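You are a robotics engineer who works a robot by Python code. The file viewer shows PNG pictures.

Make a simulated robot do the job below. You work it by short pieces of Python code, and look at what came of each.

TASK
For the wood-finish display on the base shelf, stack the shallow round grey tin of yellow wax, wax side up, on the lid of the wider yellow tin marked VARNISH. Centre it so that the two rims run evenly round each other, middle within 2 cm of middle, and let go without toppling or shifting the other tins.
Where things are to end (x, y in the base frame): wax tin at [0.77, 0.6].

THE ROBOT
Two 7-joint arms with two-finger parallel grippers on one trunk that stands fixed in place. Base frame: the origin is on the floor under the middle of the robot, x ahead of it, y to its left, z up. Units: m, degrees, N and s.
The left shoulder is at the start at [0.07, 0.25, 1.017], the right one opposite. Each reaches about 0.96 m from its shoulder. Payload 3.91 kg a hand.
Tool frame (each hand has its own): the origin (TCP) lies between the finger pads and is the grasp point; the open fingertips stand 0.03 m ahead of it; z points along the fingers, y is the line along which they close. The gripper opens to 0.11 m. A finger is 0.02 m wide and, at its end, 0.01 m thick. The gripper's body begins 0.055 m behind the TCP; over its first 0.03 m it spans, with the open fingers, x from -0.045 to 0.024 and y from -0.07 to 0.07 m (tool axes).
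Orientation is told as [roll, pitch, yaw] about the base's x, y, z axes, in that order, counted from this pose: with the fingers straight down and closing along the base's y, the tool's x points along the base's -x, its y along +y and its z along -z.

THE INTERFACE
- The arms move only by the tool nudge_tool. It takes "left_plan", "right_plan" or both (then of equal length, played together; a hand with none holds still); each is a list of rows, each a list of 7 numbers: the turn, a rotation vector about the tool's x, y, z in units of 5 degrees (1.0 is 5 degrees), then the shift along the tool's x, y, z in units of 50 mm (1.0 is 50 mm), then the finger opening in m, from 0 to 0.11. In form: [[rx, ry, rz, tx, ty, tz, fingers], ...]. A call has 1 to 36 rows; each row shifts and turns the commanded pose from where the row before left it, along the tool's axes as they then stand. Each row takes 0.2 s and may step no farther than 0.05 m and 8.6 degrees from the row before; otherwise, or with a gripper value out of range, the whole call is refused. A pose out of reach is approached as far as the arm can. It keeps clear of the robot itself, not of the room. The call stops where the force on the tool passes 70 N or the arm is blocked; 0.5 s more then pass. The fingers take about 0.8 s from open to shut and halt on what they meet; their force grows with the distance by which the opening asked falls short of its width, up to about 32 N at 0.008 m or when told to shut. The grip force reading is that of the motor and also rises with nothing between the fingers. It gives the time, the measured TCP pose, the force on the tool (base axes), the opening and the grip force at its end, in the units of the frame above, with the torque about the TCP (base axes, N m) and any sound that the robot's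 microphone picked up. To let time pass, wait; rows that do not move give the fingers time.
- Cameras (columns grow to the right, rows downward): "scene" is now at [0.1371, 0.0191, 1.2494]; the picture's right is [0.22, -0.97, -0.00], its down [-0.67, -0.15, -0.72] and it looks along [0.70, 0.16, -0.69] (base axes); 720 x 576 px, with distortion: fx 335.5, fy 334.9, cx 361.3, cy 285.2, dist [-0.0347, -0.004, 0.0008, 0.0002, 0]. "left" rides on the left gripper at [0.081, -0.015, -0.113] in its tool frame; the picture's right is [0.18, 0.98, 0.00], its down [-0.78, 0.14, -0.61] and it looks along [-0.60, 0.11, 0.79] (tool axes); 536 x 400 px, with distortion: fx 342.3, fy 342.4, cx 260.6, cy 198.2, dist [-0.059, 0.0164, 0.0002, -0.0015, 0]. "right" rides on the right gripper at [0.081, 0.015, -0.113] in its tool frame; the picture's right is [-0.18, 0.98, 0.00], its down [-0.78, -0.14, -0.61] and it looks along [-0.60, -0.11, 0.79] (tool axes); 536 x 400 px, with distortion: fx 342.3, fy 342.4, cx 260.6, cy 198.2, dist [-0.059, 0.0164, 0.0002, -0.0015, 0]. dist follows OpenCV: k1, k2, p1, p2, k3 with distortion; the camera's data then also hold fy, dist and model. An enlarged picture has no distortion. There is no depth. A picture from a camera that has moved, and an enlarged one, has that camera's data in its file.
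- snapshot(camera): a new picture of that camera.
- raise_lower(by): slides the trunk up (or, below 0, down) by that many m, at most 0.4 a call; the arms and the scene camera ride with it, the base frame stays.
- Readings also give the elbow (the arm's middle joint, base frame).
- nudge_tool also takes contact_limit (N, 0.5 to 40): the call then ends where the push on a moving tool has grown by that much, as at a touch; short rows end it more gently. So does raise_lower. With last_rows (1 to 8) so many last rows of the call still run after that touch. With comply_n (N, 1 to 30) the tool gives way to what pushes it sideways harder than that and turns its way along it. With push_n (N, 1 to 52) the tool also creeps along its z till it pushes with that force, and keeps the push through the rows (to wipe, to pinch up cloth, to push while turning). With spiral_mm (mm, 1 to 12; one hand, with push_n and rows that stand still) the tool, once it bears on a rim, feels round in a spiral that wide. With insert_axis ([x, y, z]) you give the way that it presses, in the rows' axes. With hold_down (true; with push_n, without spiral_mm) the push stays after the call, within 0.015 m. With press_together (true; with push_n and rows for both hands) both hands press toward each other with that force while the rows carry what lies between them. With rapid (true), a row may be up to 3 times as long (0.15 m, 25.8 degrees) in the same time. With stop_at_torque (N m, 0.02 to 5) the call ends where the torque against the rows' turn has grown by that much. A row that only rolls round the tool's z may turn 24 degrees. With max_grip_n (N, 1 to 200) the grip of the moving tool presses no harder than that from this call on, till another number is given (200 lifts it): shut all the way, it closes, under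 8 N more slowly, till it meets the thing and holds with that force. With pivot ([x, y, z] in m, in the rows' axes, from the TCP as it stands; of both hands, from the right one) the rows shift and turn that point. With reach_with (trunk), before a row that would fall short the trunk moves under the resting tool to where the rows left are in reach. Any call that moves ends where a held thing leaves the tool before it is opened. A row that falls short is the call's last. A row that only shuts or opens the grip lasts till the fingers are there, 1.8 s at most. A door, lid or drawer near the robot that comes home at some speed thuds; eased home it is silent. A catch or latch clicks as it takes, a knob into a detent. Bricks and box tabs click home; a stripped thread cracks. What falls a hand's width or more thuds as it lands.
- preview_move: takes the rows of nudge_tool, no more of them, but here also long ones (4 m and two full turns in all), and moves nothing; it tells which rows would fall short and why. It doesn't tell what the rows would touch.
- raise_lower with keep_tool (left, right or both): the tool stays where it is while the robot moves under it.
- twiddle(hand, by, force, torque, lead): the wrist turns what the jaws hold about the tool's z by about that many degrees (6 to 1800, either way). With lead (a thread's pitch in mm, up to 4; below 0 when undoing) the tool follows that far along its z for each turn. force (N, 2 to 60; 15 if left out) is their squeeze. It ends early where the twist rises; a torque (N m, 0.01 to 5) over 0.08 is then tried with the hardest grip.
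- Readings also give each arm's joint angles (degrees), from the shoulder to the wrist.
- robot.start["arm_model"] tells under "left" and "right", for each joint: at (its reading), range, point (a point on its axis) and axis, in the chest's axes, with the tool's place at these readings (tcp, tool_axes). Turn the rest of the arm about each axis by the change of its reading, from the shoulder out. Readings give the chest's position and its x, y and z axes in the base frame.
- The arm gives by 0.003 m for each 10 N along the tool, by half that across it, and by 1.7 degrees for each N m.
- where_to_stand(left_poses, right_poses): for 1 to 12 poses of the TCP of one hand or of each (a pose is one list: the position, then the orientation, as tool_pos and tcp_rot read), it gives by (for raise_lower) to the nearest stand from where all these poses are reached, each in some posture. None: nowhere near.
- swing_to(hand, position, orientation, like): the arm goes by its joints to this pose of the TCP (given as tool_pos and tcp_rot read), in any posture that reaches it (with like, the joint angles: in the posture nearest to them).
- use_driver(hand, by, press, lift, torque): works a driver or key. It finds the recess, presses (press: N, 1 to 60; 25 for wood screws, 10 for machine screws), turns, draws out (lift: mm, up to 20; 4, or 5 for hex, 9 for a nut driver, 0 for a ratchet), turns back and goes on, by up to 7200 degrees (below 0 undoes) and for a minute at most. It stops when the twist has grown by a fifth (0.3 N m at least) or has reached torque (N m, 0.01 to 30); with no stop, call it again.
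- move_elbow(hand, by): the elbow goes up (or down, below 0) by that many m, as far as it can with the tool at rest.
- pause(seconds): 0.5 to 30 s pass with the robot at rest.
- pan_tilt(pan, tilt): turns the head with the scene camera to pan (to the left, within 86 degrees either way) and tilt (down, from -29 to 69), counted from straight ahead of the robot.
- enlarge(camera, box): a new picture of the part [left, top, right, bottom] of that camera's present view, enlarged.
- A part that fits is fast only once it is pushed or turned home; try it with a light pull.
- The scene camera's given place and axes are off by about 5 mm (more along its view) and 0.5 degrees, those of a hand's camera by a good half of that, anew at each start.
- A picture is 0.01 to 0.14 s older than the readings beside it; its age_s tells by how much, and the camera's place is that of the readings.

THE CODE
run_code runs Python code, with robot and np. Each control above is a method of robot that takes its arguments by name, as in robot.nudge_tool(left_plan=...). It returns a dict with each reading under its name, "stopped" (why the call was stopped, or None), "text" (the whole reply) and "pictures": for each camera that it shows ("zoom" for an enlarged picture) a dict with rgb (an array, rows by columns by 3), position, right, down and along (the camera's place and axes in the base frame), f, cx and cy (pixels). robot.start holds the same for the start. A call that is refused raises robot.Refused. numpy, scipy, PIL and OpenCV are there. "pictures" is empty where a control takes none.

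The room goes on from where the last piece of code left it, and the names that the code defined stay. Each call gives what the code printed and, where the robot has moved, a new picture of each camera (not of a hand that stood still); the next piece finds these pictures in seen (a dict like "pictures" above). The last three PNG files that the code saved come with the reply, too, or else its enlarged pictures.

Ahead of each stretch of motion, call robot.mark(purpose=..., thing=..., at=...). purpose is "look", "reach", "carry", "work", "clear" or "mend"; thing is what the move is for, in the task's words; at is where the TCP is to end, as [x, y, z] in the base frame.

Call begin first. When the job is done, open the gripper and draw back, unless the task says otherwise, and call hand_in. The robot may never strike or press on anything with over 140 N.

Request:
begin()

```text
The code runs in /workdir/runs/start0.
time: 0.0
left_tool_pos: [0.508, 0.4727, 0.8452]
left_tcp_rot: [0.1, 0.0, 0.0]
left_force: [0.1, -0.8, -0.2]
left_torque: [0.0, -0.01, 0.04]
left_grip_width: 0.1101
left_finger_force: 0.0
left_joint angles: [-33.9, 113.5, 23.2, 107.6, 105.2, -72.3, 26.7]
left_elbow: [0.1779, 0.612, 1.1447]
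right_tool_pos: [0.5989, -0.4254, 0.8054]
right_tcp_rot: [0.0, 0.0, 0.0]
right_force: [0.7, 0.2, -0.6]
right_torque: [0.01, 0.01, -0.01]
right_grip_width: 0.1101
right_finger_force: 0.0
right_joint angles: [84.3, 63.1, -85.1, 93.9, -92.7, 89.9, -149.3]
right_elbow: [0.2683, -0.5977, 1.0013]
trunk travel left (down, up): [-0.452, 0.488]
chest position: [0.0036, -0.0004, 1.0164]
chest axes: [[1.0, 0.0, -0.0033], [0.0, 1.0, -0.0001], [0.0033, 0.0001, 1.0]]
head pan, tilt: [12.9, 43.5]
at 0 s; pictures: scene, right, left
```

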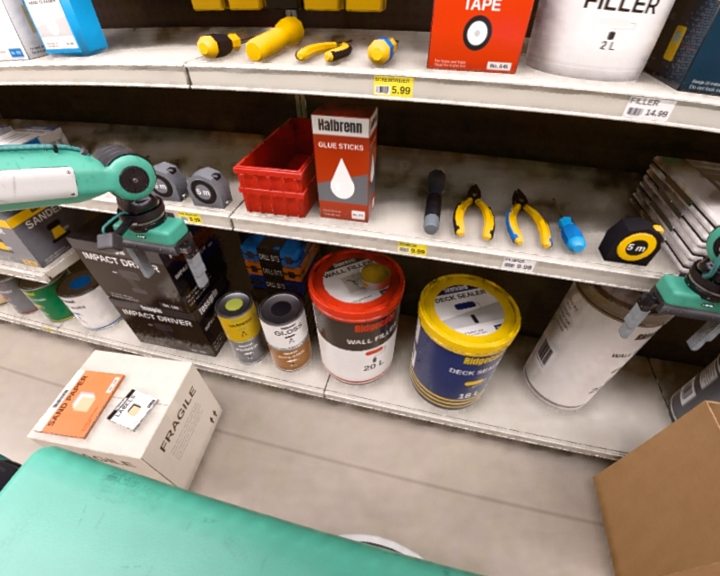

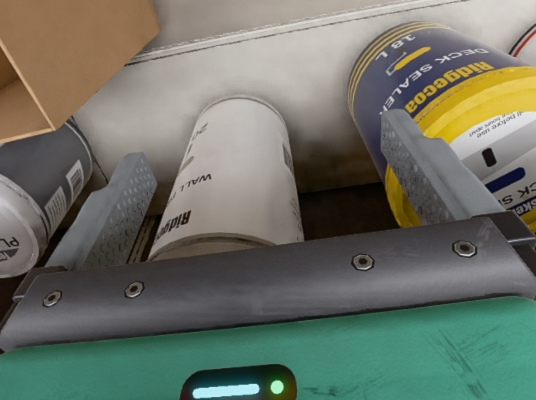

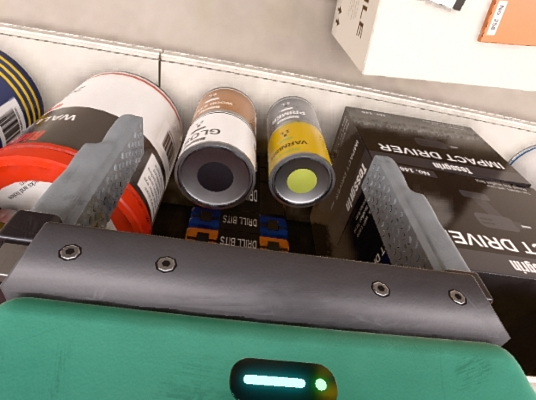

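```python
print(robot.start.keys())
for k,v in robot.start['pictures'].items():
    print(k,{a:b for a,b in v.items() if a!='rgb'})
print(robot.start['arm_model'])
z1=robot.enlarge(camera='scene',box=[300,230,420,326])
z2=robot.enlarge(camera='scene',box=[200,275,320,371])
z3=robot.enlarge(camera='left',box=[240,85,400,215])
print(z1['text'])
```

```text
dict_keys(['stopped', 'text', 'time', 'left_tool_pos', 'left_tcp_rot', 'left_force', 'left_torque', 'left_grip_width', 'left_finger_force', 'left_joint angles', 'left_elbow', 'right_tool_pos', 'right_tcp_rot', 'right_force', 'right_torque', 'right_grip_width', 'right_finger_force', 'right_joint angles', 'right_elbow', 'trunk travel left (down, up)', 'chest position', 'chest axes', 'head pan, tilt', 'pictures', 'arm_model'])
scene {'position': array([0.1371, 0.0191, 1.2494]), 'right': array([ 2.233e-01, -9.747e-01, -6.000e-04]), 'down': array([-0.6736, -0.1539, -0.7229]), 'along': array([ 0.7046,  0.1618, -0.6909]), 'f': 335.5, 'cx': 361.3, 'cy': 285.2, 'fy': 334.9, 'dist': array([-0.0347, -0.004 ,  0.0008,  0.0002,  0.    ]), 'model': 'radial', 'age_s': 0.084}
right {'position': array([ 0.5192, -0.4113,  0.918 ]), 'right': array([1.790e-01, 9.838e-01, 7.000e-04]), 'down': array([ 0.7757, -0.1415,  0.615 ]), 'along': array([ 0.6052, -0.1096, -0.7885]), 'f': 342.3, 'cx': 260.6, 'cy': 198.2, 'fy': 342.4, 'dist': array([-0.059 ,  0.0164,  0.0002, -0.0015,  0.    ]), 'model': 'radial', 'age_s': 0.086}
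left {'position': array([0.4263, 0.4584, 0.9581]), 'right': array([-1.788e-01,  9.839e-01,  8.000e-04]), 'down': array([0.7753, 0.1404, 0.6157]), 'along': array([ 0.6056,  0.1108, -0.788 ]), 'f': 342.3, 'cx': 260.6, 'cy': 198.2, 'fy': 342.4, 'dist': array([-0.059 ,  0.0164,  0.0002, -0.0015,  0.    ]), 'model': 'radial', 'age_s': 0.086}
{'left': {'at': [-33.9, 113.48, 23.24, 107.6, 105.19, -72.28, 26.69], 'range': [[-66.0, 170.0], [-23.0, 147.0], [-147.0, 147.0], [2.0, 144.0], [-164.0, 164.0], [-115.0, 115.0], [-172.0, 172.0]], 'point': [[0.0667, 0.1743, 0.0006], [0.0667, 0.2499, 0.0006], [0.0932, 0.3599, 0.0404], [0.1744, 0.6136, 0.129], [0.2855, 0.5795, 0.0986], [0.5002, 0.4721, 0.0233], [0.5005, 0.4721, -0.0317]], 'axis': [[0.0, -1.0, -0.0001], [0.8318, 0.0001, -0.5551], [-0.2212, -0.9171, -0.3316], [-0.1395, 0.3663, -0.92], [-0.8532, 0.4271, 0.2994], [-0.4485, -0.8938, -0.0029], [-0.0059, -0.0003, 1.0]], 'slides': [False, False, False, False, False, False, False], 'tcp': [0.5013, 0.4721, -0.1667], 'tool_axes': [[-1.0, -0.0006, -0.0059], [-0.0006, 1.0, 0.0003], [0.0059, 0.0003, -1.0]]}, 'right': {'at': [84.32, 63.12, -85.09, 93.89, -92.67, 89.89, -149.29], 'range': [[-66.0, 170.0], [-23.0, 147.0], [-147.0, 147.0], [2.0, 144.0], [-164.0, 164.0], [-115.0, 115.0], [-172.0, 172.0]], 'point': [[0.0667, -0.1745, 0.0005], [0.0667, -0.2501, 0.0005], [0.1207, -0.3572, -0.0047], [0.2646, -0.5979, -0.0168], [0.3766, -0.5547, -0.0173], [0.593, -0.4264, -0.0166], [0.5933, -0.4264, -0.0716]], 'axis': [[0.0, -1.0, -0.0001], [-0.0957, 0.0001, -0.9954], [0.4501, -0.8919, -0.0434], [0.0194, -0.0388, 0.9991], [0.8602, 0.51, 0.0031], [-0.51, 0.8602, -0.0032], [0.006, -0.0002, -1.0]], 'slides': [False, False, False, False, False, False, False], 'tcp': [0.5942, -0.4264, -0.2066], 'tool_axes':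 [[-1.0, 0.0009, -0.006], [0.0009, 1.0, -0.0002], [0.006, -0.0002, -1.0]]}}
5.98 times; it has an f, cx and cy of its own
at 0 s; pictures: 002_zoom.png, 003_zoom.png, 004_zoom.png
```

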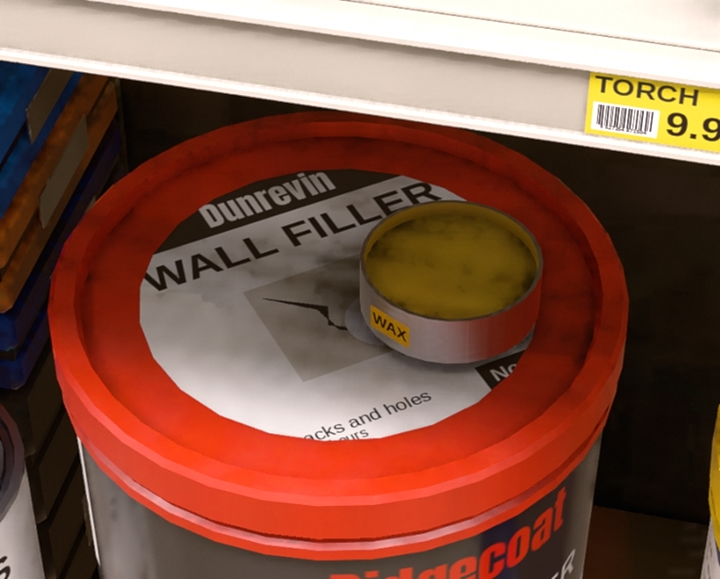

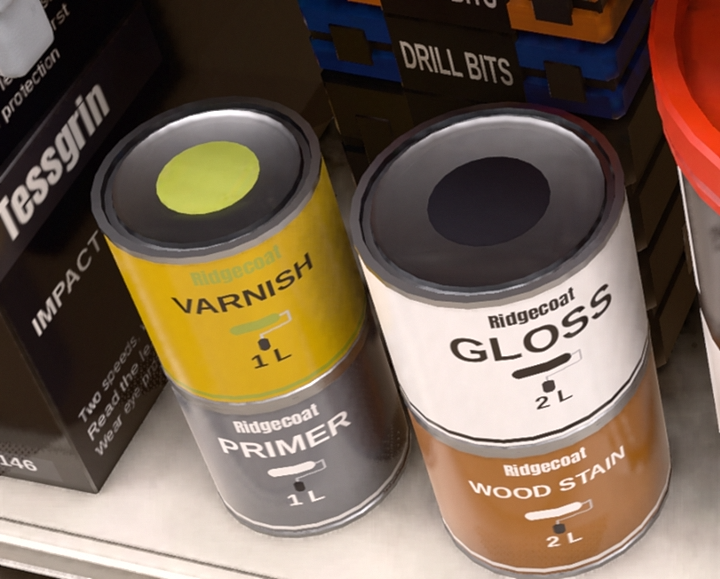

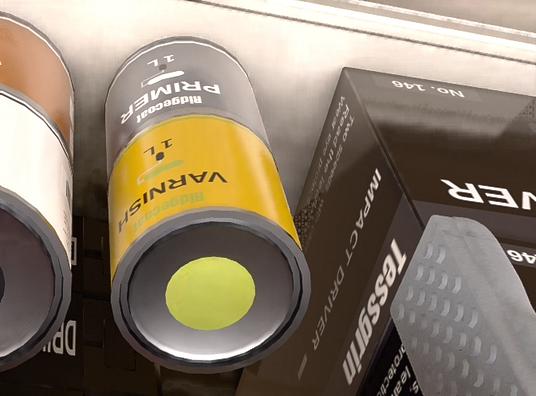

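```python
import cv2
from PIL import Image
def ray(p,u,v):
    f=p['f'];fy=p.get('fy',f)
    if 'dist' in p and p['dist'] is not None:
        K=np.array([[f,0,p['cx']],[0,fy,p['cy']],[0,0,1]])
        x,y=cv2.undistortPoints(np.array([[[u,v]]],float),K,np.array(p['dist'],float))[0,0]
    else:
        x=(u-p['cx'])/f;y=(v-p['cy'])/fy
    d=np.array(p['along'])+x*np.array(p['right'])+y*np.array(p['down'])
    return np.array(p['position']),d/np.linalg.norm(d)
def proj(p,X):
    X=np.atleast_2d(X)-np.array(p['position'])
    c=np.stack([X@p['right'],X@p['down'],X@p['along']],1)
    f=p['f'];fy=p.get('fy',f)
    K=np.array([[f,0,p['cx']],[0,fy,p['cy']],[0,0,1]])
    d=np.array(p['dist'],float) if 'dist' in p else np.zeros(5)
    return cv2.projectPoints(c,np.zeros(3),np.zeros(3),K,d)[0][:,0]
def tri(*rs):
    A=np.zeros((3,3));b=np.zeros(3)
    for o,d in rs:
        M=np.eye(3)-np.outer(d,d);A+=M;b+=M@o
    X=np.linalg.solve(A,b)
    return X,[np.linalg.norm(np.cross(X-o,d)) for o,d in rs]
def onz(r,z):
    o,d=r;return o+d*(z-o[2])/d[2]
def onx(r,x):
    o,d=r;return o+d*(x-o[0])/d[0]
np.set_printoptions(precision=4,suppress=True)
Z1,Z2,Z3=[z['pictures']['zoom'] for z in (z1,z2,z3)]
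for Z in (Z1,Z2,Z3): print({a:b for a,b in Z.items() if a!='rgb'},Z['rgb'].shape)
print(tri(ray(Z2,208,177),ray(Z3,210,293)))
S0=robot.start['pictures']['scene'];L0=robot.start['pictures']['left'];R0=robot.start['pictures']['right']
for z in (.45,.5,.55,.6): print(z,onz(ray(Z1,451,261),z),onz(ray(Z1,338,300),z))
z4=robot.enlarge(camera='left',box=[0,40,240,220])
z5=robot.enlarge(camera='right',box=[320,0,536,240])
z6=robot.enlarge(camera='scene',box=[280,220,540,428])
```

```text
{'position': array([0.1371, 0.0191, 1.2494]), 'right': array([ 0.2233, -0.9747, -0.0006]), 'down': array([-0.6736, -0.1539, -0.7229]), 'along': array([ 0.7046,  0.1618, -0.6909]), 'f': 2006.9, 'cx': 367.8, 'cy': 332.6, 'age_s': 0.084} (579, 720, 3)
{'position': array([0.1371, 0.0191, 1.2494]), 'right': array([ 0.2233, -0.9747, -0.0006]), 'down': array([-0.6736, -0.1539, -0.7229]), 'along': array([ 0.7046,  0.1618, -0.6909]), 'f': 1984.5, 'cx': 964.6, 'cy': 63.1, 'age_s': 0.084} (579, 720, 3)
{'position': array([0.4263, 0.4584, 0.9581]), 'right': array([-0.1788,  0.9839,  0.0008]), 'down': array([0.7753, 0.1404, 0.6157]), 'along': array([ 0.6056,  0.1108, -0.788 ]), 'f': 1025.3, 'cx': 86.3, 'cy': 344.7, 'age_s': 0.086} (396, 536, 3)
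(array([0.7752, 0.5988, 0.4397]), [np.float64(0.0034136556005254963), np.float64(0.003413655600525578)])
0.45 [1.0239 0.1716 0.45  ] [0.9754 0.2295 0.45  ]
0.5 [0.9685 0.1621 0.5   ] [0.923  0.2164 0.5   ]
0.55 [0.913  0.1525 0.55  ] [0.8706 0.2032 0.55  ]
0.6 [0.8575 0.143  0.6   ] [0.8181 0.19   0.6   ]
at 0 s; pictures: 005_zoom.png, 006_zoom.png, 007_zoom.png
```

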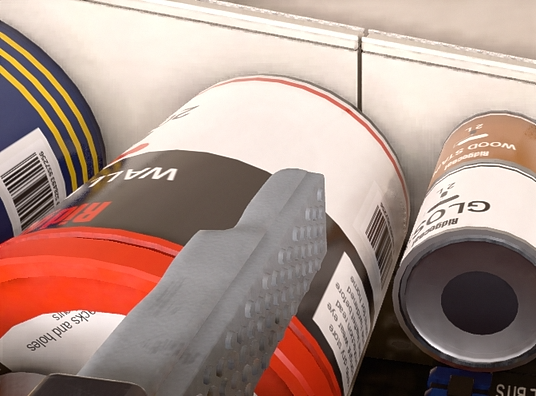

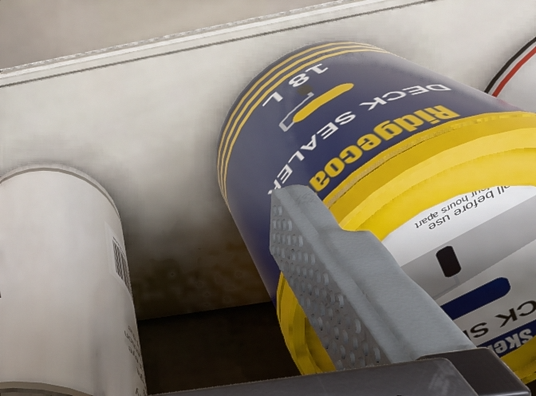

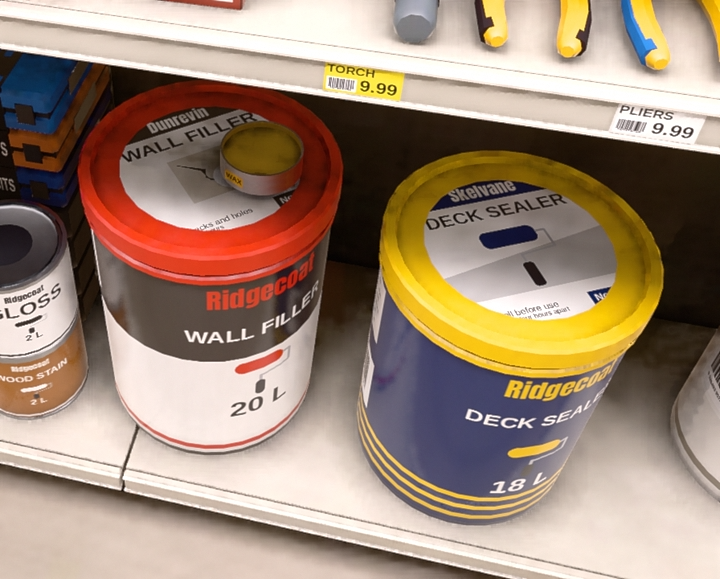

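```python
Z4,Z5,Z6=[z['pictures']['zoom'] for z in (z4,z5,z6)]
J,e=tri(ray(Z6,123,480),ray(Z4,361,38));print('joint base',J,e)
print('gloss',tri(ray(Z2,489,201),ray(Z4,473,301)))
for uv in [(0,319),(100,345),(325,394),(450,421),(600,455)]: print(uv,onz(ray(S0,*uv),J[2]))
for uv in [(10,27),(160,53),(300,80),(530,120)]: print(uv,onz(ray(L0,*uv),J[2]))
# text on lid
print('holes s',tri(ray(Z1,428,397),ray(Z4,30,348)))
print('acks a',tri(ray(Z1,309,436),ray(Z4,110,313)))
z7=robot.enlarge(camera='scene',box=[170,170,330,298])
z8=robot.enlarge(camera='scene',box=[340,245,410,301])
z9=robot.enlarge(camera='left',box=[0,130,160,250])
```

```text
joint base [0.6752 0.276  0.1632] [np.float64(0.0013590832776219591), np.float64(0.0013590832776221413)]
gloss (array([0.787 , 0.4346, 0.4483]), [np.float64(0.0026348898103261765), np.float64(0.002634889810326134)])
(0, 319) [0.6754 1.7956 0.1632]
(100, 345) [0.6696 1.2243 0.1632]
(325, 394) [0.6773 0.2741 0.1632]
(450, 421) [ 0.6756 -0.1579  0.1632]
(600, 455) [ 0.6624 -0.6243  0.1632]
(10, 27) [ 0.6694 -0.0495  0.1632]
(160, 53) [0.6718 0.2753 0.1632]
(300, 80) [0.6761 0.5982 0.1632]
(530, 120) [0.6608 1.2099 0.1632]
holes s (array([0.7994, 0.1418, 0.5621]), [np.float64(0.0010682510743771152), np.float64(0.0010682510743770042)])
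acks a (array([0.7704, 0.194 , 0.5501]), [np.float64(0.0027599492856484054), np.float64(0.002759949285648654)])
at 0 s; pictures: 008_zoom.png, 009_zoom.png, 010_zoom.png
```

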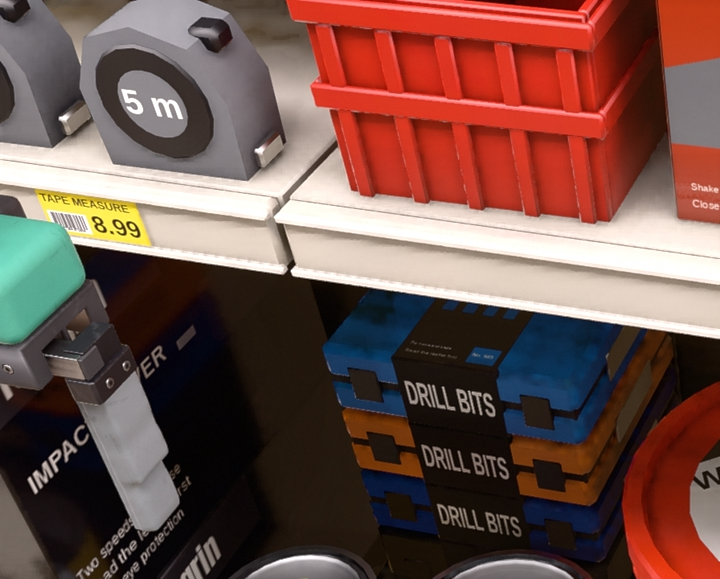

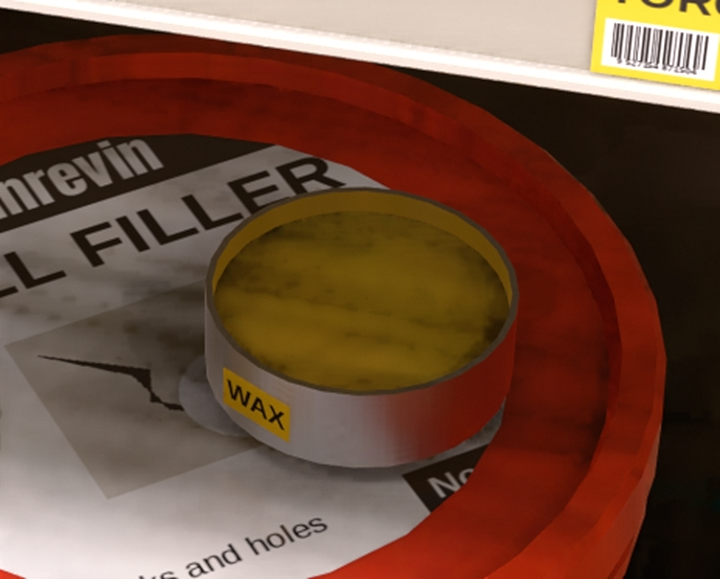

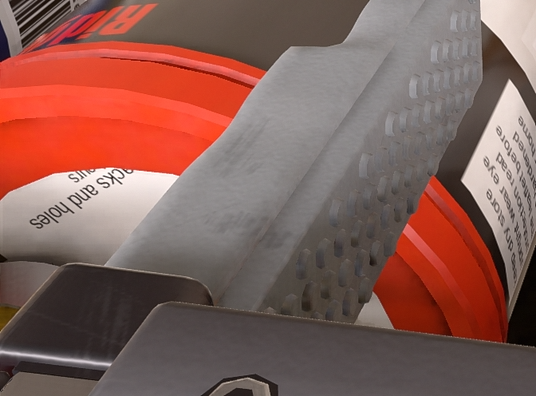

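```python
Z7,Z8,Z9=[z['pictures']['zoom'] for z in (z7,z8,z9)]
def ony(r,y):
    o,d=r;return o+d*(y-o[1])/d[1]
print('holes s',tri(ray(Z8,320,524),ray(Z9,37,222)))
for nm,r in [('2top',ray(Z7,274,213)),('2bot',ray(Z7,289,273)),('3top',ray(S0,186,68)),('3bot',ray(S0,190,89))]:
    print(nm,r[1],r[1][1]/r[1][0],ony(r,0.276),onx(r,0.675),onx(r,0.75),onx(r,0.8))
print('fragile corner',tri(ray(S0,192,363),ray(L0,364,75)))
print('box right', tri(ray(S0,595,478),ray(R0,160,30)),tri(ray(S0,706,402),ray(R0,56,130)))
for k,P in (('S',S0),('L',L0),('R',R0)):
    Image.fromarray(P['rgb']).resize((P['rgb'].shape[1]*2,P['rgb'].shape[0]*2),Image.LANCZOS).save(k+'0.png')
```

```text
holes s (array([0.799 , 0.1425, 0.5616]), [np.float64(0.0019780042878357255), np.float64(0.0019780042878357195)])
2top [ 0.6907  0.5285 -0.4936] 0.7652109685790747 [0.4728 0.276  1.0094] [0.675  0.4307 0.8649] [0.75   0.4881 0.8113] [0.8    0.5264 0.7756]
2bot [ 0.6743  0.5188 -0.5255] 0.7693836374157478 [0.471  0.276  0.9892] [0.675  0.433  0.8302] [0.75   0.4907 0.7717] [0.8    0.5291 0.7327]
3top [ 0.7852  0.599  -0.1573] 0.7628449200319554 [0.4739 0.276  1.1819] [0.675  0.4294 1.1416] [0.75   0.4866 1.1266] [0.8    0.5248 1.1166]
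3bot [ 0.7761  0.598  -0.2001] 0.7704480118939896 [0.4705 0.276  1.1634] [0.675  0.4335 1.1107] [0.75   0.4913 1.0914] [0.8    0.5298 1.0785]
fragile corner (array([0.5908, 0.6766, 0.3433]), [np.float64(0.0021747515249021373), np.float64(0.002174751524901916)])
box right (array([ 0.6594, -0.6921, -0.0117]), [np.float64(0.0017315506538792462), np.float64(0.0017315506538792737)]) (array([ 0.6646, -0.6999,  0.5275]), [np.float64(0.0019219282482822915), np.float64(0.0019219282482822266)])
at 0 s; pictures: S0.png, L0.png, R0.png
```

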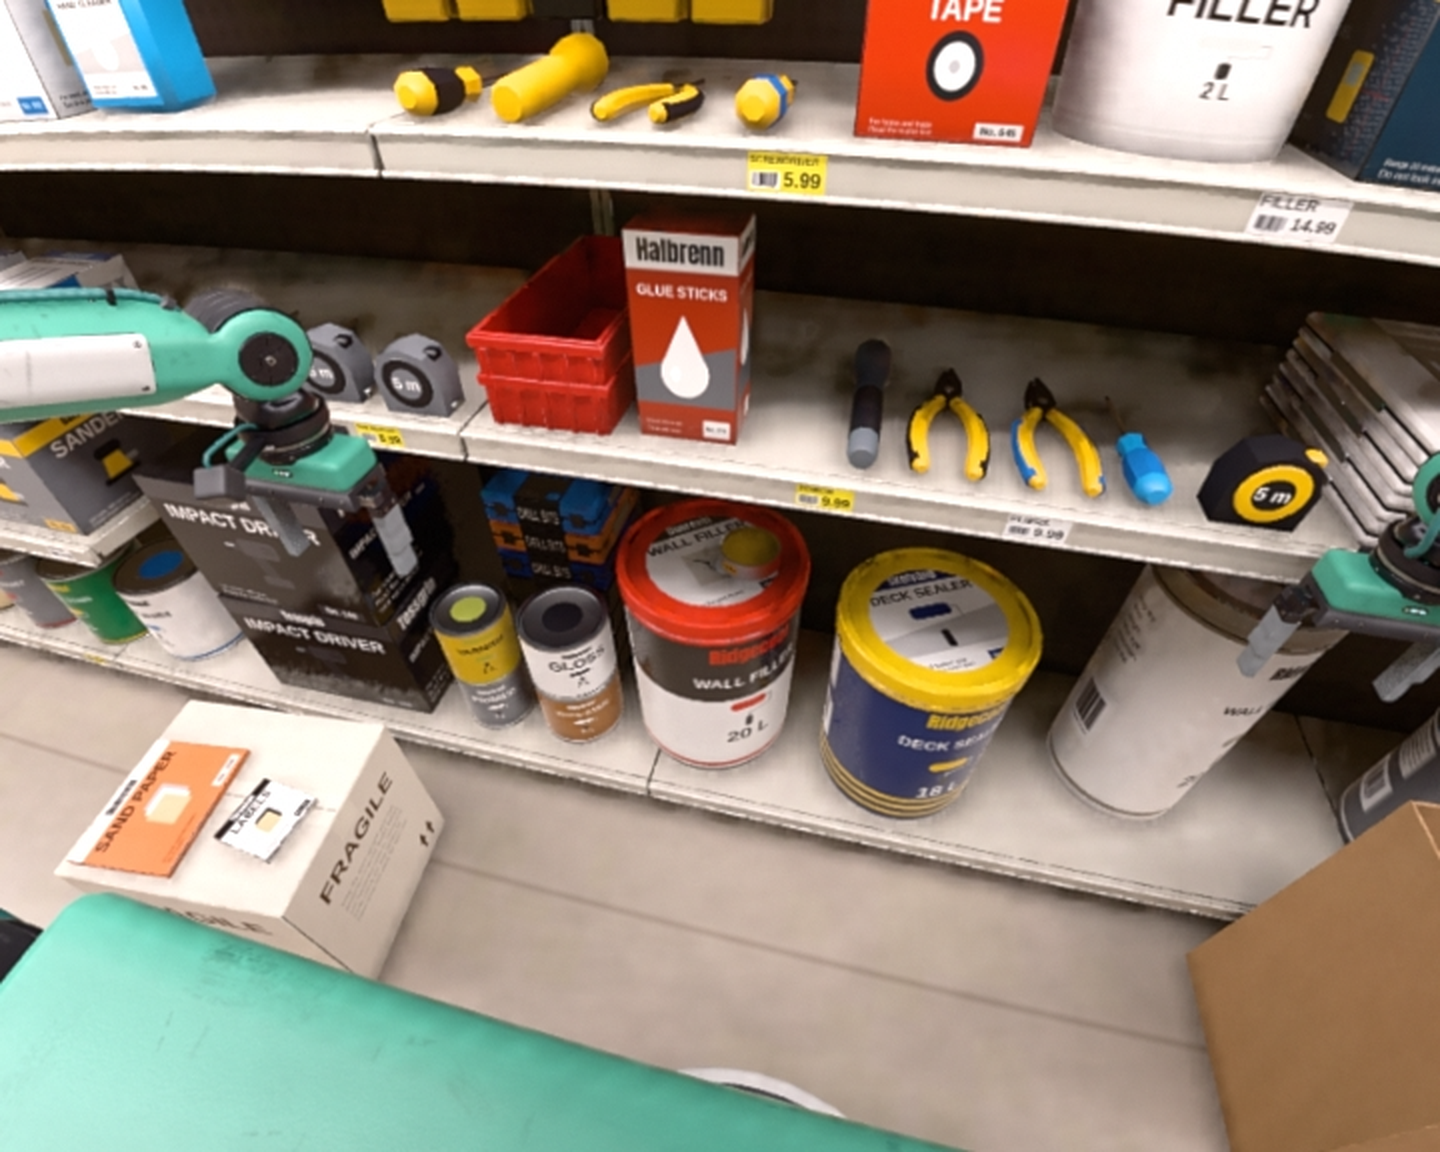

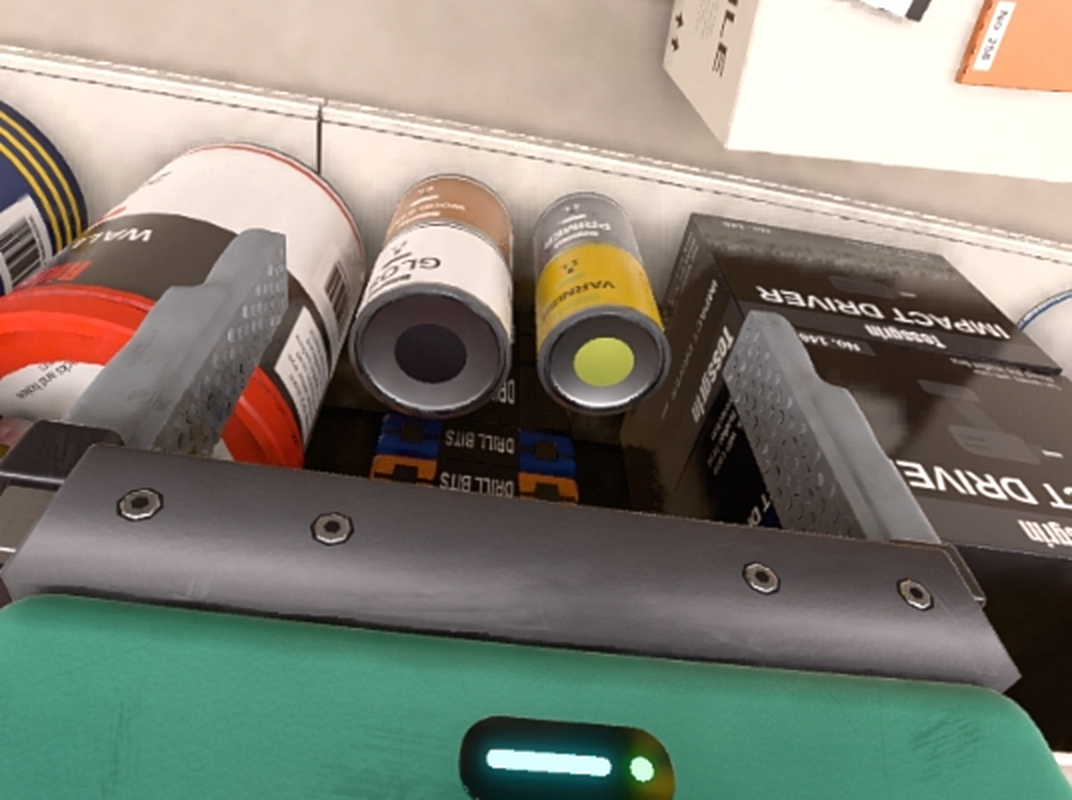

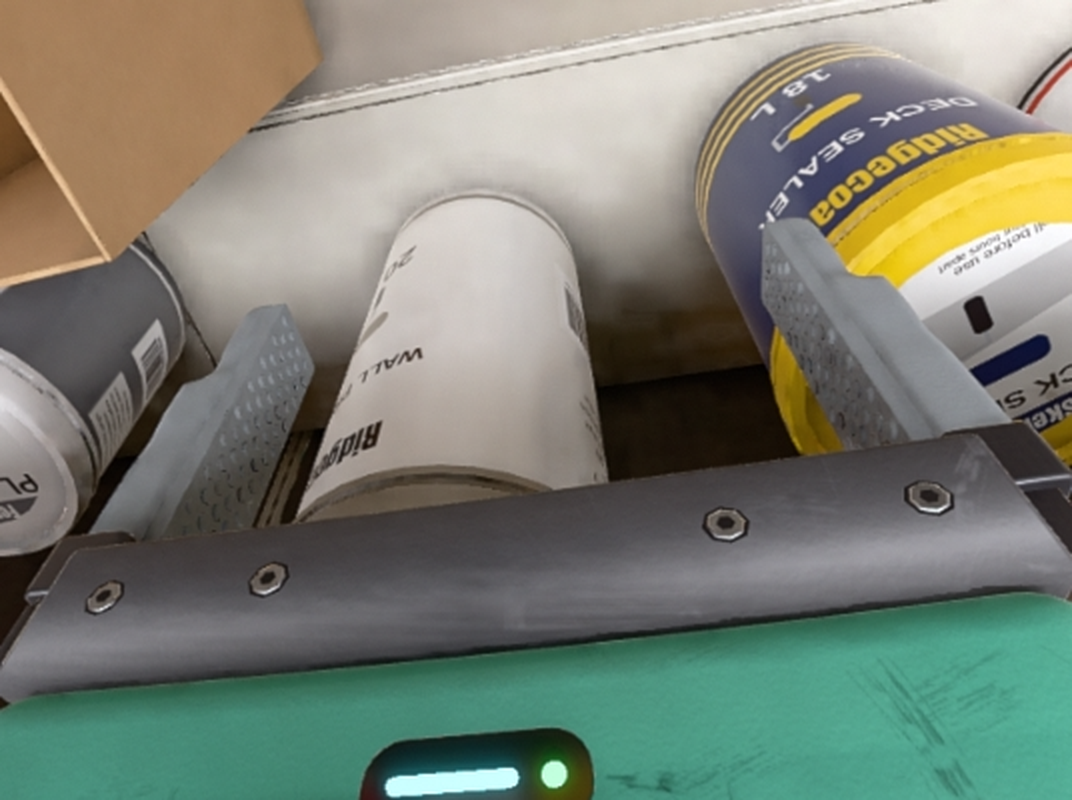

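```python
print('back',onz(ray(R0,340,187),0.163),onz(ray(Z6,355,264),0.163),onz(ray(Z6,680,322),0.163))
for x in (1.1,1.13,1.15,1.18): print(onx(ray(S0,300,103),x),onx(ray(S0,291,13),x))
print('impact box corner',tri(ray(Z2,97,492),ray(Z3,344,67)))
za=robot.enlarge(camera='scene',box=[60,130,260,290])
zb=robot.enlarge(camera='scene',box=[580,220,720,360])
zc=robot.enlarge(camera='scene',box=[240,0,400,128])
ZA,ZB,ZC=[z['pictures']['zoom'] for z in (za,zb,zc)]
print(ZA['f'],proj(ZA,[L0['position'],robot.start['left_tool_pos'],np.array(robot.start['left_tool_pos'])+[0,0,.19]]))
```

```text
back [ 1.0995 -0.2953  0.163 ] [1.1075 0.031  0.163 ] [ 1.1014 -0.451   0.163 ]
[1.1    0.4166 0.9776] [1.1    0.4145 1.1825]
[1.13   0.429  0.9692] [1.13   0.4269 1.1804]
[1.15   0.4373 0.9635] [1.15   0.4351 1.1791]
[1.18   0.4497 0.9551] [1.18   0.4474 1.177 ]
impact box corner (array([0.7119, 0.715 , 0.1888]), [np.float64(0.003223910163632121), np.float64(0.0032239101636322297)])
1128.9 [[200.3652 432.7997]
 [401.9232 505.2276]
 [222.1278 170.2896]]
at 0 s; pictures: 011_zoom.png, 012_zoom.png, 013_zoom.png
```

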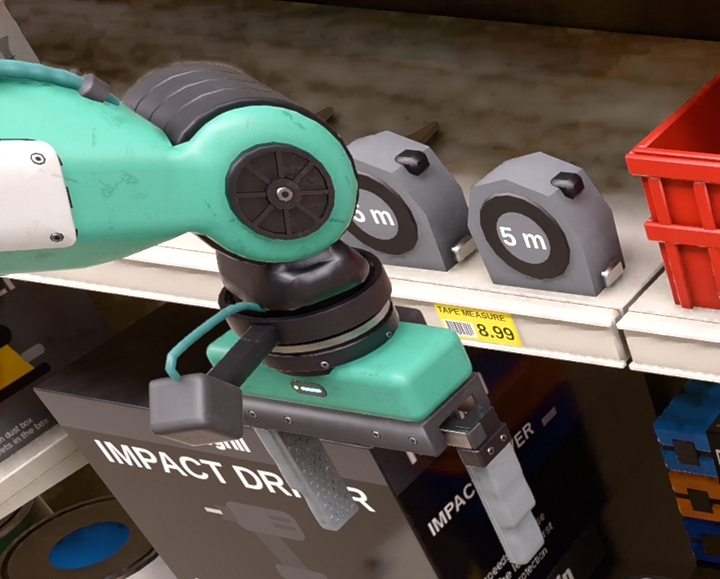

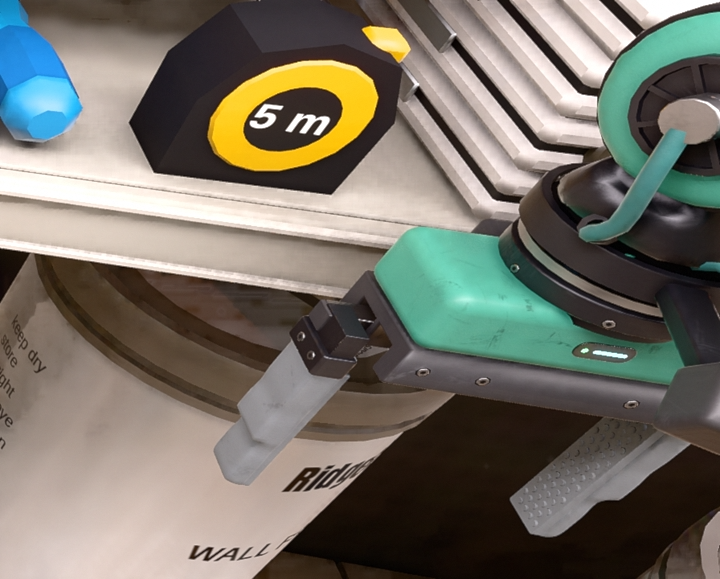

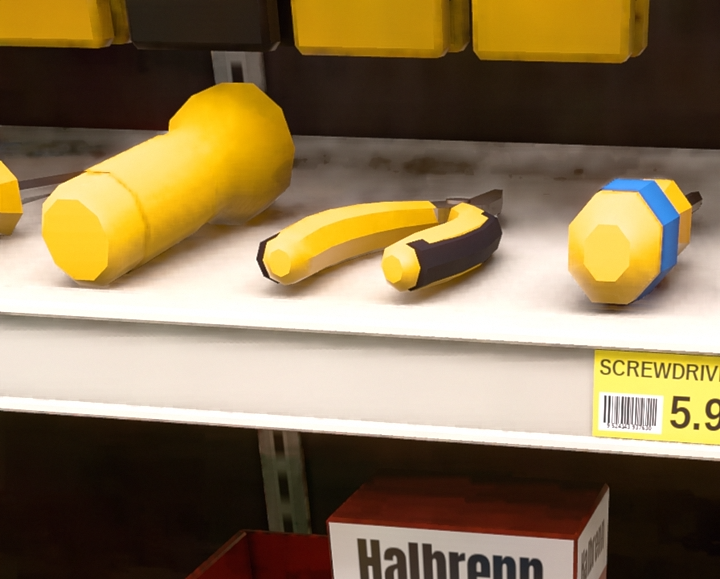

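```python
from scipy.spatial.transform import Rotation as Rot
from scipy.optimize import least_squares
R00=np.diag([-1.,1,-1])
def Rm(rpy): return Rot.from_euler('xyz',rpy,degrees=True).as_matrix()@R00
print('upper back',onz(ray(S0,450,150),0.88),onz(ray(S0,600,165),0.88),onz(ray(ZA,600,40),0.88))
def circ(P,pts,z):
    X=np.array([onz(ray(P,*p),z)[:2] for p in pts])
    s=np.linalg.lstsq(np.c_[2*X,np.ones(len(X))],(X**2).sum(1),rcond=None)[0]
    r=np.sqrt(s[2]+s[0]**2+s[1]**2);return s[:2],r,np.std(np.linalg.norm(X-s[:2],axis=1))
waxpts=[(205,287),(217,243),(262,206),(315,190),(370,187),(440,203),(495,245),(518,297),(503,345),(450,383),(380,395),(310,389),(240,352)]
for z in (.585,.59,.595): print('wax',z,circ(Z8,waxpts,z))
print('wax bottom',circ(Z8,[(209,385),(235,424),(290,455),(360,467),(430,460),(480,432),(503,402)],0.561))
print('bucket',circ(Z1,[(50,310),(75,225),(140,160),(250,118),(340,111),(450,130),(560,185),(620,265)],0.57))
print('varn S',circ(Z2,[(91,200),(105,155),(160,108),(230,96),(290,110),(322,155),(305,210),(250,252),(180,265),(120,248)],0.443))
print('varn L',circ(Z3,[(110,295),(130,240),(205,208),(280,232),(309,290),(285,345),(210,373),(135,348)],0.443))
poses=[[0.86,0.146,0.59,0,-50,0],[0.765,0.6,0.47,0,-50,0]]
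print(robot.where_to_stand(left_poses=poses)['text'])
AM=robot.start['arm_model']
def fk(q,hand='left',chest=np.array([0.0036,-0.0004,1.0164])):
    m=AM[hand];R=np.eye(3);t=np.zeros(3);pts=[]
    for i in range(7):
        p=np.array(m['point'][i]);a=np.array(m['axis'][i]);a/=np.linalg.norm(a)
        pts.append(R@p+t+chest)
        Ri=Rot.from_rotvec(a*np.radians(q[i]-m['at'][i])).as_matrix()
        t=t+R@(p-Ri@p);R=R@Ri
    return R@np.array(m['tcp'])+t+chest,R@np.array(m['tool_axes']).T,np.array(pts)
print(fk(AM['left']['at']))
print(Rm([0,-50,0]))
```

```text
upper back [ 1.105  -0.0139  0.88  ] [ 1.1076 -0.4095  0.88  ] [1.0809 0.6659 0.88  ]
wax 0.585 (array([0.8758, 0.1463]), np.float64(0.04571272655785906), np.float64(0.0007300960257931793))
wax 0.59 (array([0.8703, 0.1454]), np.float64(0.04536871145733671), np.float64(0.0007246016246358095))
wax 0.595 (array([0.8647, 0.1444]), np.float64(0.04502469635681599), np.float64(0.0007191072234784236))
wax bottom (array([0.8711, 0.1453]), np.float64(0.04532212655467742), np.float64(0.00039782168704036527))
bucket (array([0.8599, 0.2023]), np.float64(0.14343353587342844), np.float64(0.0017682597242404464))
varn S (array([0.7771, 0.5973]), np.float64(0.06400504465514308), np.float64(0.0022386957603878835))
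varn L (array([0.7712, 0.5983]), np.float64(0.06178122003526166), np.float64(0.0015211836304176085))
by: -0.3
(array([0.5049, 0.4717, 0.8497]), array([[-1.    , -0.0006,  0.0059],
       [-0.0006,  1.    ,  0.0003],
       [-0.0059,  0.0003, -1.    ]]), array([[0.0703, 0.1739, 1.017 ],
       [0.0703, 0.2495, 1.017 ],
       [0.0968, 0.3595, 1.0568],
       [0.178 , 0.6132, 1.1454],
       [0.2891, 0.5791, 1.115 ],
       [0.5038, 0.4717, 1.0397],
       [0.5041, 0.4717, 0.9847]]))
[[-0.6428  0.      0.766 ]
 [ 0.      1.      0.    ]
 [-0.766   0.     -0.6428]]
at 0 s; pictures: scene
```

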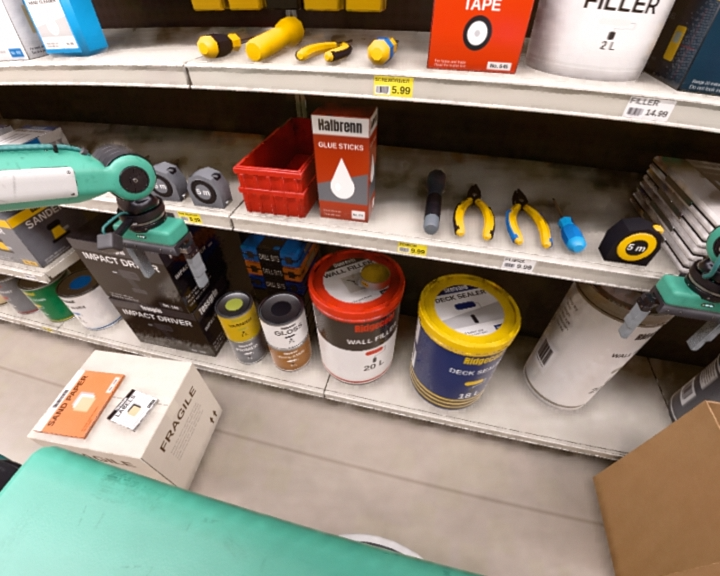

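```python
C0=np.array([0.0036,-0.0004,1.0164])
def ik(p,R,q0,hand='left',chest=C0,w=0.0003):
    rg=np.array(AM[hand]['range'],float)
    def f(q):
        t,Rq,_=fk(q,hand,chest)
        return np.r_[(t-p)*10,Rot.from_matrix(Rq@R.T).as_rotvec(),w*(q-q0)]
    s=least_squares(f,np.clip(q0,rg[:,0]+1.01,rg[:,1]-1.01),bounds=(rg[:,0]+1,rg[:,1]-1))
    return s.x,np.linalg.norm(s.fun[:6])
for dz in (-.2,-.25,-.3):
    ch=C0+[0,0,dz];q=np.array(AM['left']['at'])
    for P in poses:
        q,e=ik(np.array(P[:3]),Rm(P[3:]),q,'left',ch);pts=fk(q,'left',ch)[2]
        print(dz,q.round(0),round(e,4),'elbow',pts[3],'wrist',pts[5])
    q,e=ik(np.array(robot.start['right_tool_pos']),Rm([0,0,0]),np.array(AM['right']['at']),'right',ch)
    print('   right kept',q.round(0),e,fk(q,'right',ch)[2][3])
```

```text
-0.2 [-65. 146.  41.  90.  42. -12.  96.] 1.2166 elbow [0.3834 0.4624 0.9475] wrist [0.6398 0.2733 0.7581]
-0.2 [-65. 141.   2.  76. -29.  -7. 171.] 0.6404 elbow [0.3604 0.5007 0.9314] wrist [0.5956 0.5602 0.6513]
   right kept [ 101.   59.  -79.   87.  -85.  111. -150.] 0.00013701905745617558 [ 0.2899 -0.5821  0.8639]
-0.25 [-65. 146.  45.  88.  49. -14.  88.] 0.9908 elbow [0.3835 0.4615 0.8986] wrist [0.649  0.2624 0.7337]
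-0.25 [-65. 142.   0.  71. 101.  10.  44.] 0.2788 elbow [0.3639 0.4958 0.8831] wrist [0.6081 0.5799 0.6172]
   right kept [ 108.   56.  -82.   83.  -82.  114. -151.] 0.0002430183776874788 [ 0.2954 -0.5731  0.8425]
-0.3 [-65. 146.  49.  87.  55. -17.  80.] 0.805 elbow [0.3836 0.4606 0.8499] wrist [0.6572 0.2511 0.7137]
-0.3 [-65. 135.  11.  67.  51.   8.  84.] 0.0007 elbow [0.3353 0.5315 0.82  ] wrist [0.6194 0.5999 0.5921]
   right kept [ 119.   54.  -93.   78.  -76.  114. -153.] 0.000503316485965539 [ 0.2907 -0.5612  0.8406]
at 0 s; pictures: none, as the robot has not moved
```

```python
def rows_between(p0,R0_,p1,R1,g,n=1):
    out=[];rv=Rot.from_matrix(R0_.T@R1).as_rotvec()
    for i in range(n):
        Ra=R0_@Rot.from_rotvec(rv*i/n).as_matrix()
        out.append([*(np.degrees(rv/n)/5),*(Ra.T@(p1-p0)/n/0.05),g])
    return [[float(x) for x in r] for r in out]
p0=np.array(robot.start['left_tool_pos']);Rl=Rm(robot.start['left_tcp_rot'])
print(robot.preview_move(left_plan=rows_between(p0,Rl,np.array([.86,.146,.59+.22]),Rm([0,-48,0]),.11,16))['text'])
qL=np.array(AM['left']['at'])
for dz in (-.15,-.2,-.25):
  ch=C0+[0,0,dz]
  for seed in ([70,30,-70,50,0,0,0],[50,20,-40,50,0,-40,0],[70,30,-70,50,100,-40,0]):
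    q=np.array(seed,float)
    for P in poses:
        q,e=ik(np.array(P[:3]),Rm(P[3:]),q,'left',ch);pts=fk(q,'left',ch)[2]
        print(dz,q.round(0),round(e,4),'elbow',pts[3],'wrist',pts[5])
```

```text
left hand would fall short: row 12, 13, 14, 15, 16 (row 12: joint 1, 2 at its end (1 is at the shoulder); short by 0.024 m and 2.0 degrees; another posture of the arm reaches the last pose; with reach_with the robot looks for a place from which the rows are in reach)
-0.15 [ 58.  17. -53.  65.  20. -58.  43.] 0.0004 elbow [0.4064 0.3484 0.6731] wrist [0.7145 0.1461 0.7121]
-0.15 [ 39.  46. -33.  53.  67. -33. -15.] 0.0015 elbow [0.2609 0.5321 0.6568] wrist [0.6195 0.5998 0.5922]
-0.15 [ 49.   6. -28.  65.   5. -62.  25.] 0.0002 elbow [0.3821 0.28   0.6176] wrist [0.7145 0.1461 0.7121]
-0.15 [ 34.  35.  -4.  53.  50. -44. -26.] 0.001 elbow [0.27   0.4774 0.6052] wrist [0.6195 0.5999 0.5922]
-0.15 [ 68.  21. -75.  65.  30. -53.  56.] 0.001 elbow [0.4255 0.3771 0.7332] wrist [0.7146 0.1462 0.7123]
-0.15 [ 47.  52. -56.  53.  78. -24.  -9.] 0.0022 elbow [0.2676 0.5551 0.6995] wrist [0.6195 0.5996 0.5922]
-0.2 [ 62.  18. -54.  68.  23. -63.  42.] 0.0004 elbow [0.4163 0.356  0.6458] wrist [0.7145 0.1461 0.7121]
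-0.2 [ 41.  51. -36.  59.  65. -36.  -8.] 0.0012 elbow [0.2539 0.5528 0.6309] wrist [0.6195 0.5998 0.5922]
-0.2 [ 52.   6. -27.  68.   7. -67.  25.] 0.0002 elbow [0.3945 0.2823 0.5842] wrist [0.7145 0.1461 0.7121]
-0.2 [ 34.  36.  -2.  59.  47. -50. -21.] 0.0008 elbow [0.2681 0.4862 0.5616] wrist [0.6195 0.5999 0.5922]
-0.2 [ 73.  23. -76.  68.  34. -57.  55.] 0.0009 elbow [0.4319 0.3858 0.7121] wrist [0.7146 0.1461 0.7123]
-0.2 [ 53.  57. -63.  59.  77. -26.  -1.] 0.0018 elbow [0.2616 0.5758 0.6856] wrist [0.6195 0.5997 0.5922]
-0.25 [ 66.  18. -54.  70.  26. -67.  41.] 0.0004 elbow [0.4262 0.3603 0.6206] wrist [0.7145 0.1461 0.7121]
-0.25 [ 44.  54. -37.  64.  65. -40.  -4.] 0.001 elbow [0.2505 0.5669 0.6023] wrist [0.6195 0.5999 0.5922]
-0.25 [ 55.   6. -27.  70.   8. -72.  24.] 0.0002 elbow [0.4081 0.2827 0.5546] wrist [0.7145 0.1461 0.7121]
-0.25 [ 36.  37.   0.  64.  45. -56. -19.] 0.0007 elbow [0.2729 0.4906 0.5197] wrist [0.6195 0.6    0.5922]
-0.25 [ 78.  24. -77.  70.  38. -60.  54.] 0.0009 elbow [0.4374 0.3914 0.6928] wrist [0.7146 0.1461 0.7122]
-0.25 [ 59.  61. -68.  64.  77. -29.   3.] 0.0014 elbow [0.2563 0.5892 0.6652] wrist [0.6195 0.5998 0.5922]
at 0 s; pictures: scene
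```

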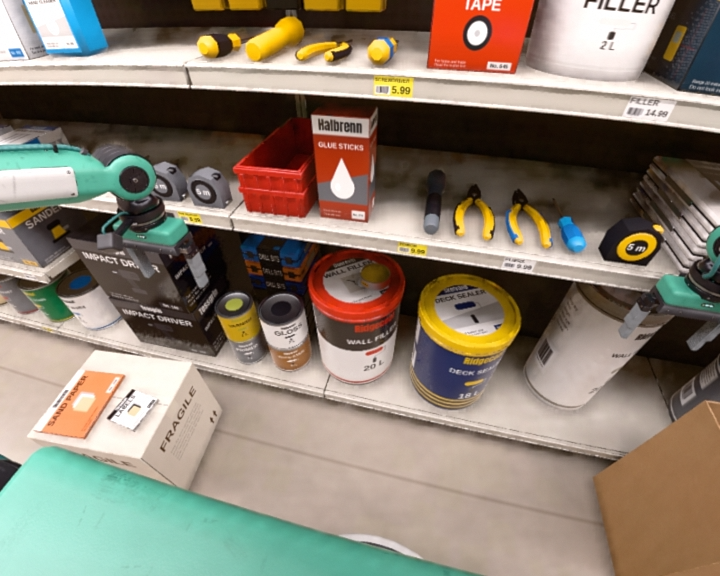

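```python
ch=C0+[0,0,-.15]
for tgt,seed in (([0.60,0.22,0.65,0,-48,0],[20,30,-30,105,40,-70,30]),([0.62,0.15,0.65,0,-48,0],[30,45,-50,105,50,-60,50]),([0.56,0.2,0.66,0,-40,0],[20,50,-40,115,60,-60,50])):
    q1,e=ik(np.array(tgt[:3]),Rm(tgt[3:]),np.array(seed,float),'left',ch)
    print(tgt,q1.round(1),e)
    for s in np.linspace(0,1,11):
        t,R,pts=fk(qL+(q1-qL)*s,'left',ch)
        print('  ',round(s,1),'tcp',t.round(3),'z',R[:,2].round(2),'wrist',pts[5].round(3),'elbow',pts[3].round(3))
```

```text
[0.6, 0.22, 0.65, 0, -48, 0] [ 29.2  32.3 -29.8 123.6  16.3 -90.2  40.2] 0.0002539974007578166
   0.0 tcp [0.505 0.472 0.7  ] z [ 0.01  0.   -1.  ] wrist [0.504 0.472 0.89 ] elbow [0.178 0.613 0.995]
   0.1 tcp [0.486 0.513 0.682] z [ 0.05  0.04 -1.  ] wrist [0.476 0.505 0.871] elbow [0.139 0.634 0.958]
   0.2 tcp [0.471 0.537 0.657] z [ 0.1   0.07 -0.99] wrist [0.452 0.524 0.845] elbow [0.108 0.646 0.911]
   0.3 tcp [0.463 0.544 0.628] z [ 0.14  0.08 -0.99] wrist [0.436 0.528 0.815] elbow [0.088 0.649 0.858]
   0.4 tcp [0.465 0.534 0.599] z [ 0.2   0.09 -0.98] wrist [0.428 0.516 0.784] elbow [0.081 0.645 0.803]
   0.5 tcp [0.478 0.508 0.575] z [ 0.26  0.09 -0.96] wrist [0.428 0.49  0.758] elbow [0.086 0.631 0.747]
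   0.6 tcp [0.499 0.468 0.561] z [ 0.34  0.09 -0.94] wrist [0.435 0.452 0.739] elbow [0.102 0.61  0.696]
   0.7 tcp [0.526 0.417 0.559] z [ 0.43  0.08 -0.9 ] wrist [0.445 0.403 0.73 ] elbow [0.13  0.581 0.65 ]
   0.8 tcp [0.555 0.357 0.573] z [ 0.53  0.06 -0.85] wrist [0.455 0.346 0.734] elbow [0.166 0.545 0.614]
   0.9 tcp [0.581 0.29  0.603] z [ 0.63  0.03 -0.77] wrist [0.461 0.284 0.75 ] elbow [0.209 0.502 0.589]
   1.0 tcp [0.6  0.22 0.65] z [ 0.74 -0.   -0.67] wrist [0.459 0.22  0.777] elbow [0.254 0.455 0.576]
[0.62, 0.15, 0.65, 0, -48, 0] [ 47.9  34.8 -54.5 118.3  19.4 -88.9  59.2] 0.0003473310688200581
   0.0 tcp [0.505 0.472 0.7  ] z [ 0.01  0.   -1.  ] wrist [0.504 0.472 0.89 ] elbow [0.178 0.613 0.995]
   0.1 tcp [0.484 0.52  0.681] z [ 0.05  0.05 -1.  ] wrist [0.475 0.512 0.871] elbow [0.136 0.633 0.96 ]
   0.2 tcp [0.467 0.548 0.653] z [ 0.08  0.07 -0.99] wrist [0.452 0.534 0.841] elbow [0.106 0.645 0.915]
   0.3 tcp [0.459 0.553 0.618] z [ 0.11  0.09 -0.99] wrist [0.438 0.537 0.806] elbow [0.09  0.649 0.863]
   0.4 tcp [0.465 0.538 0.584] z [ 0.15  0.09 -0.98] wrist [0.436 0.52  0.771] elbow [0.089 0.645 0.808]
   0.5 tcp [0.483 0.503 0.557] z [ 0.21  0.09 -0.97] wrist [0.444 0.486 0.742] elbow [0.104 0.633 0.756]
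   0.6 tcp [0.511 0.452 0.542] z [ 0.28  0.09 -0.96] wrist [0.458 0.436 0.724] elbow [0.132 0.612 0.71 ]
   0.7 tcp [0.545 0.388 0.543] z [ 0.37  0.08 -0.92] wrist [0.474 0.373 0.719] elbow [0.173 0.585 0.673]
   0.8 tcp [0.578 0.314 0.562] z [ 0.49  0.07 -0.87] wrist [0.486 0.302 0.728] elbow [0.222 0.55  0.65 ]
   0.9 tcp [0.606 0.234 0.599] z [ 0.61  0.04 -0.79] wrist [0.489 0.226 0.749] elbow [0.276 0.51  0.642]
   1.0 tcp [0.62 0.15 0.65] z [ 0.74 -0.   -0.67] wrist [0.479 0.15  0.777] elbow [0.329 0.464 0.65 ]
[0.56, 0.2, 0.66, 0, -40, 0] [ 44.1  42.3 -47.3 127.7  30.8 -95.8  57.8] 0.00041015135652462643
   0.0 tcp [0.505 0.472 0.7  ] z [ 0.01  0.   -1.  ] wrist [0.504 0.472 0.89 ] elbow [0.178 0.613 0.995]
   0.1 tcp [0.48  0.51  0.685] z [ 0.03  0.04 -1.  ] wrist [0.475 0.503 0.874] elbow [0.139 0.632 0.965]
   0.2 tcp [0.461 0.53  0.662] z [ 0.05  0.06 -1.  ] wrist [0.451 0.519 0.851] elbow [0.11  0.644 0.925]
   0.3 tcp [0.45  0.533 0.635] z [ 0.08  0.07 -0.99] wrist [0.435 0.519 0.824] elbow [0.093 0.649 0.879]
   0.4 tcp [0.449 0.518 0.609] z [ 0.11  0.08 -0.99] wrist [0.428 0.504 0.797] elbow [0.089 0.648 0.83 ]
   0.5 tcp [0.459 0.488 0.588] z [ 0.16  0.07 -0.98] wrist [0.429 0.474 0.775] elbow [0.098 0.64  0.781]
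   0.6 tcp [0.478 0.446 0.577] z [ 0.22  0.07 -0.97] wrist [0.436 0.433 0.761] elbow [0.12  0.625 0.737]
   0.7 tcp [0.502 0.393 0.577] z [ 0.31  0.06 -0.95] wrist [0.444 0.381 0.758] elbow [0.153 0.604 0.7  ]
   0.8 tcp [0.527 0.333 0.592] z [ 0.41  0.05 -0.91] wrist [0.449 0.323 0.765] elbow [0.195 0.577 0.673]
   0.9 tcp [0.547 0.268 0.62 ] z [ 0.52  0.03 -0.85] wrist [0.448 0.262 0.782] elbow [0.243 0.545 0.659]
   1.0 tcp [0.56 0.2  0.66] z [ 0.64 -0.   -0.77] wrist [0.438 0.2   0.806] elbow [0.294 0.508 0.657]
at 0 s; pictures: none, as the robot has not moved
```

```python
robot.mark(purpose='reach',thing='wax tin',at=[0.508,0.473,0.665])
r=robot.raise_lower(by=-0.18,keep_tool='right');print(r['text'])
```

```text
time: 3.3
left_tool_pos: [0.507, 0.474, 0.6658]
left_tcp_rot: [0.1, 0.1, 0.0]
left_force: [0.4, 0.0, -0.7]
left_torque: [0.01, 0.0, 0.01]
left_grip_width: 0.1101
left_finger_force: 0.0
left_joint angles: [-33.9, 113.6, 23.2, 107.5, 105.4, -72.3, 26.6]
left_elbow: [0.1777, 0.6106, 0.9647]
right_tool_pos: [0.5988, -0.4262, 0.8064]
right_tcp_rot: [0.0, 0.1, -0.1]
right_force: [0.2, 0.7, -0.6]
right_torque: [-0.02, 0.01, 0.03]
right_grip_width: 0.1101
right_finger_force: 0.0
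right_joint angles: [99.3, 59.7, -78.8, 88.8, -85.6, 109.1, -149.7]
right_elbow: [0.2865, -0.5898, 0.8766]
trunk travel left (down, up): [-0.272, 0.668]
chest position: [0.0026, 0.0002, 0.837]
chest axes: [[1.0, 0.0, -0.0033], [0.0, 1.0, -0.0002], [0.0033, 0.0002, 1.0]]
head pan, tilt: [12.9, 43.5]
at 3 s; pictures: scene, left
```

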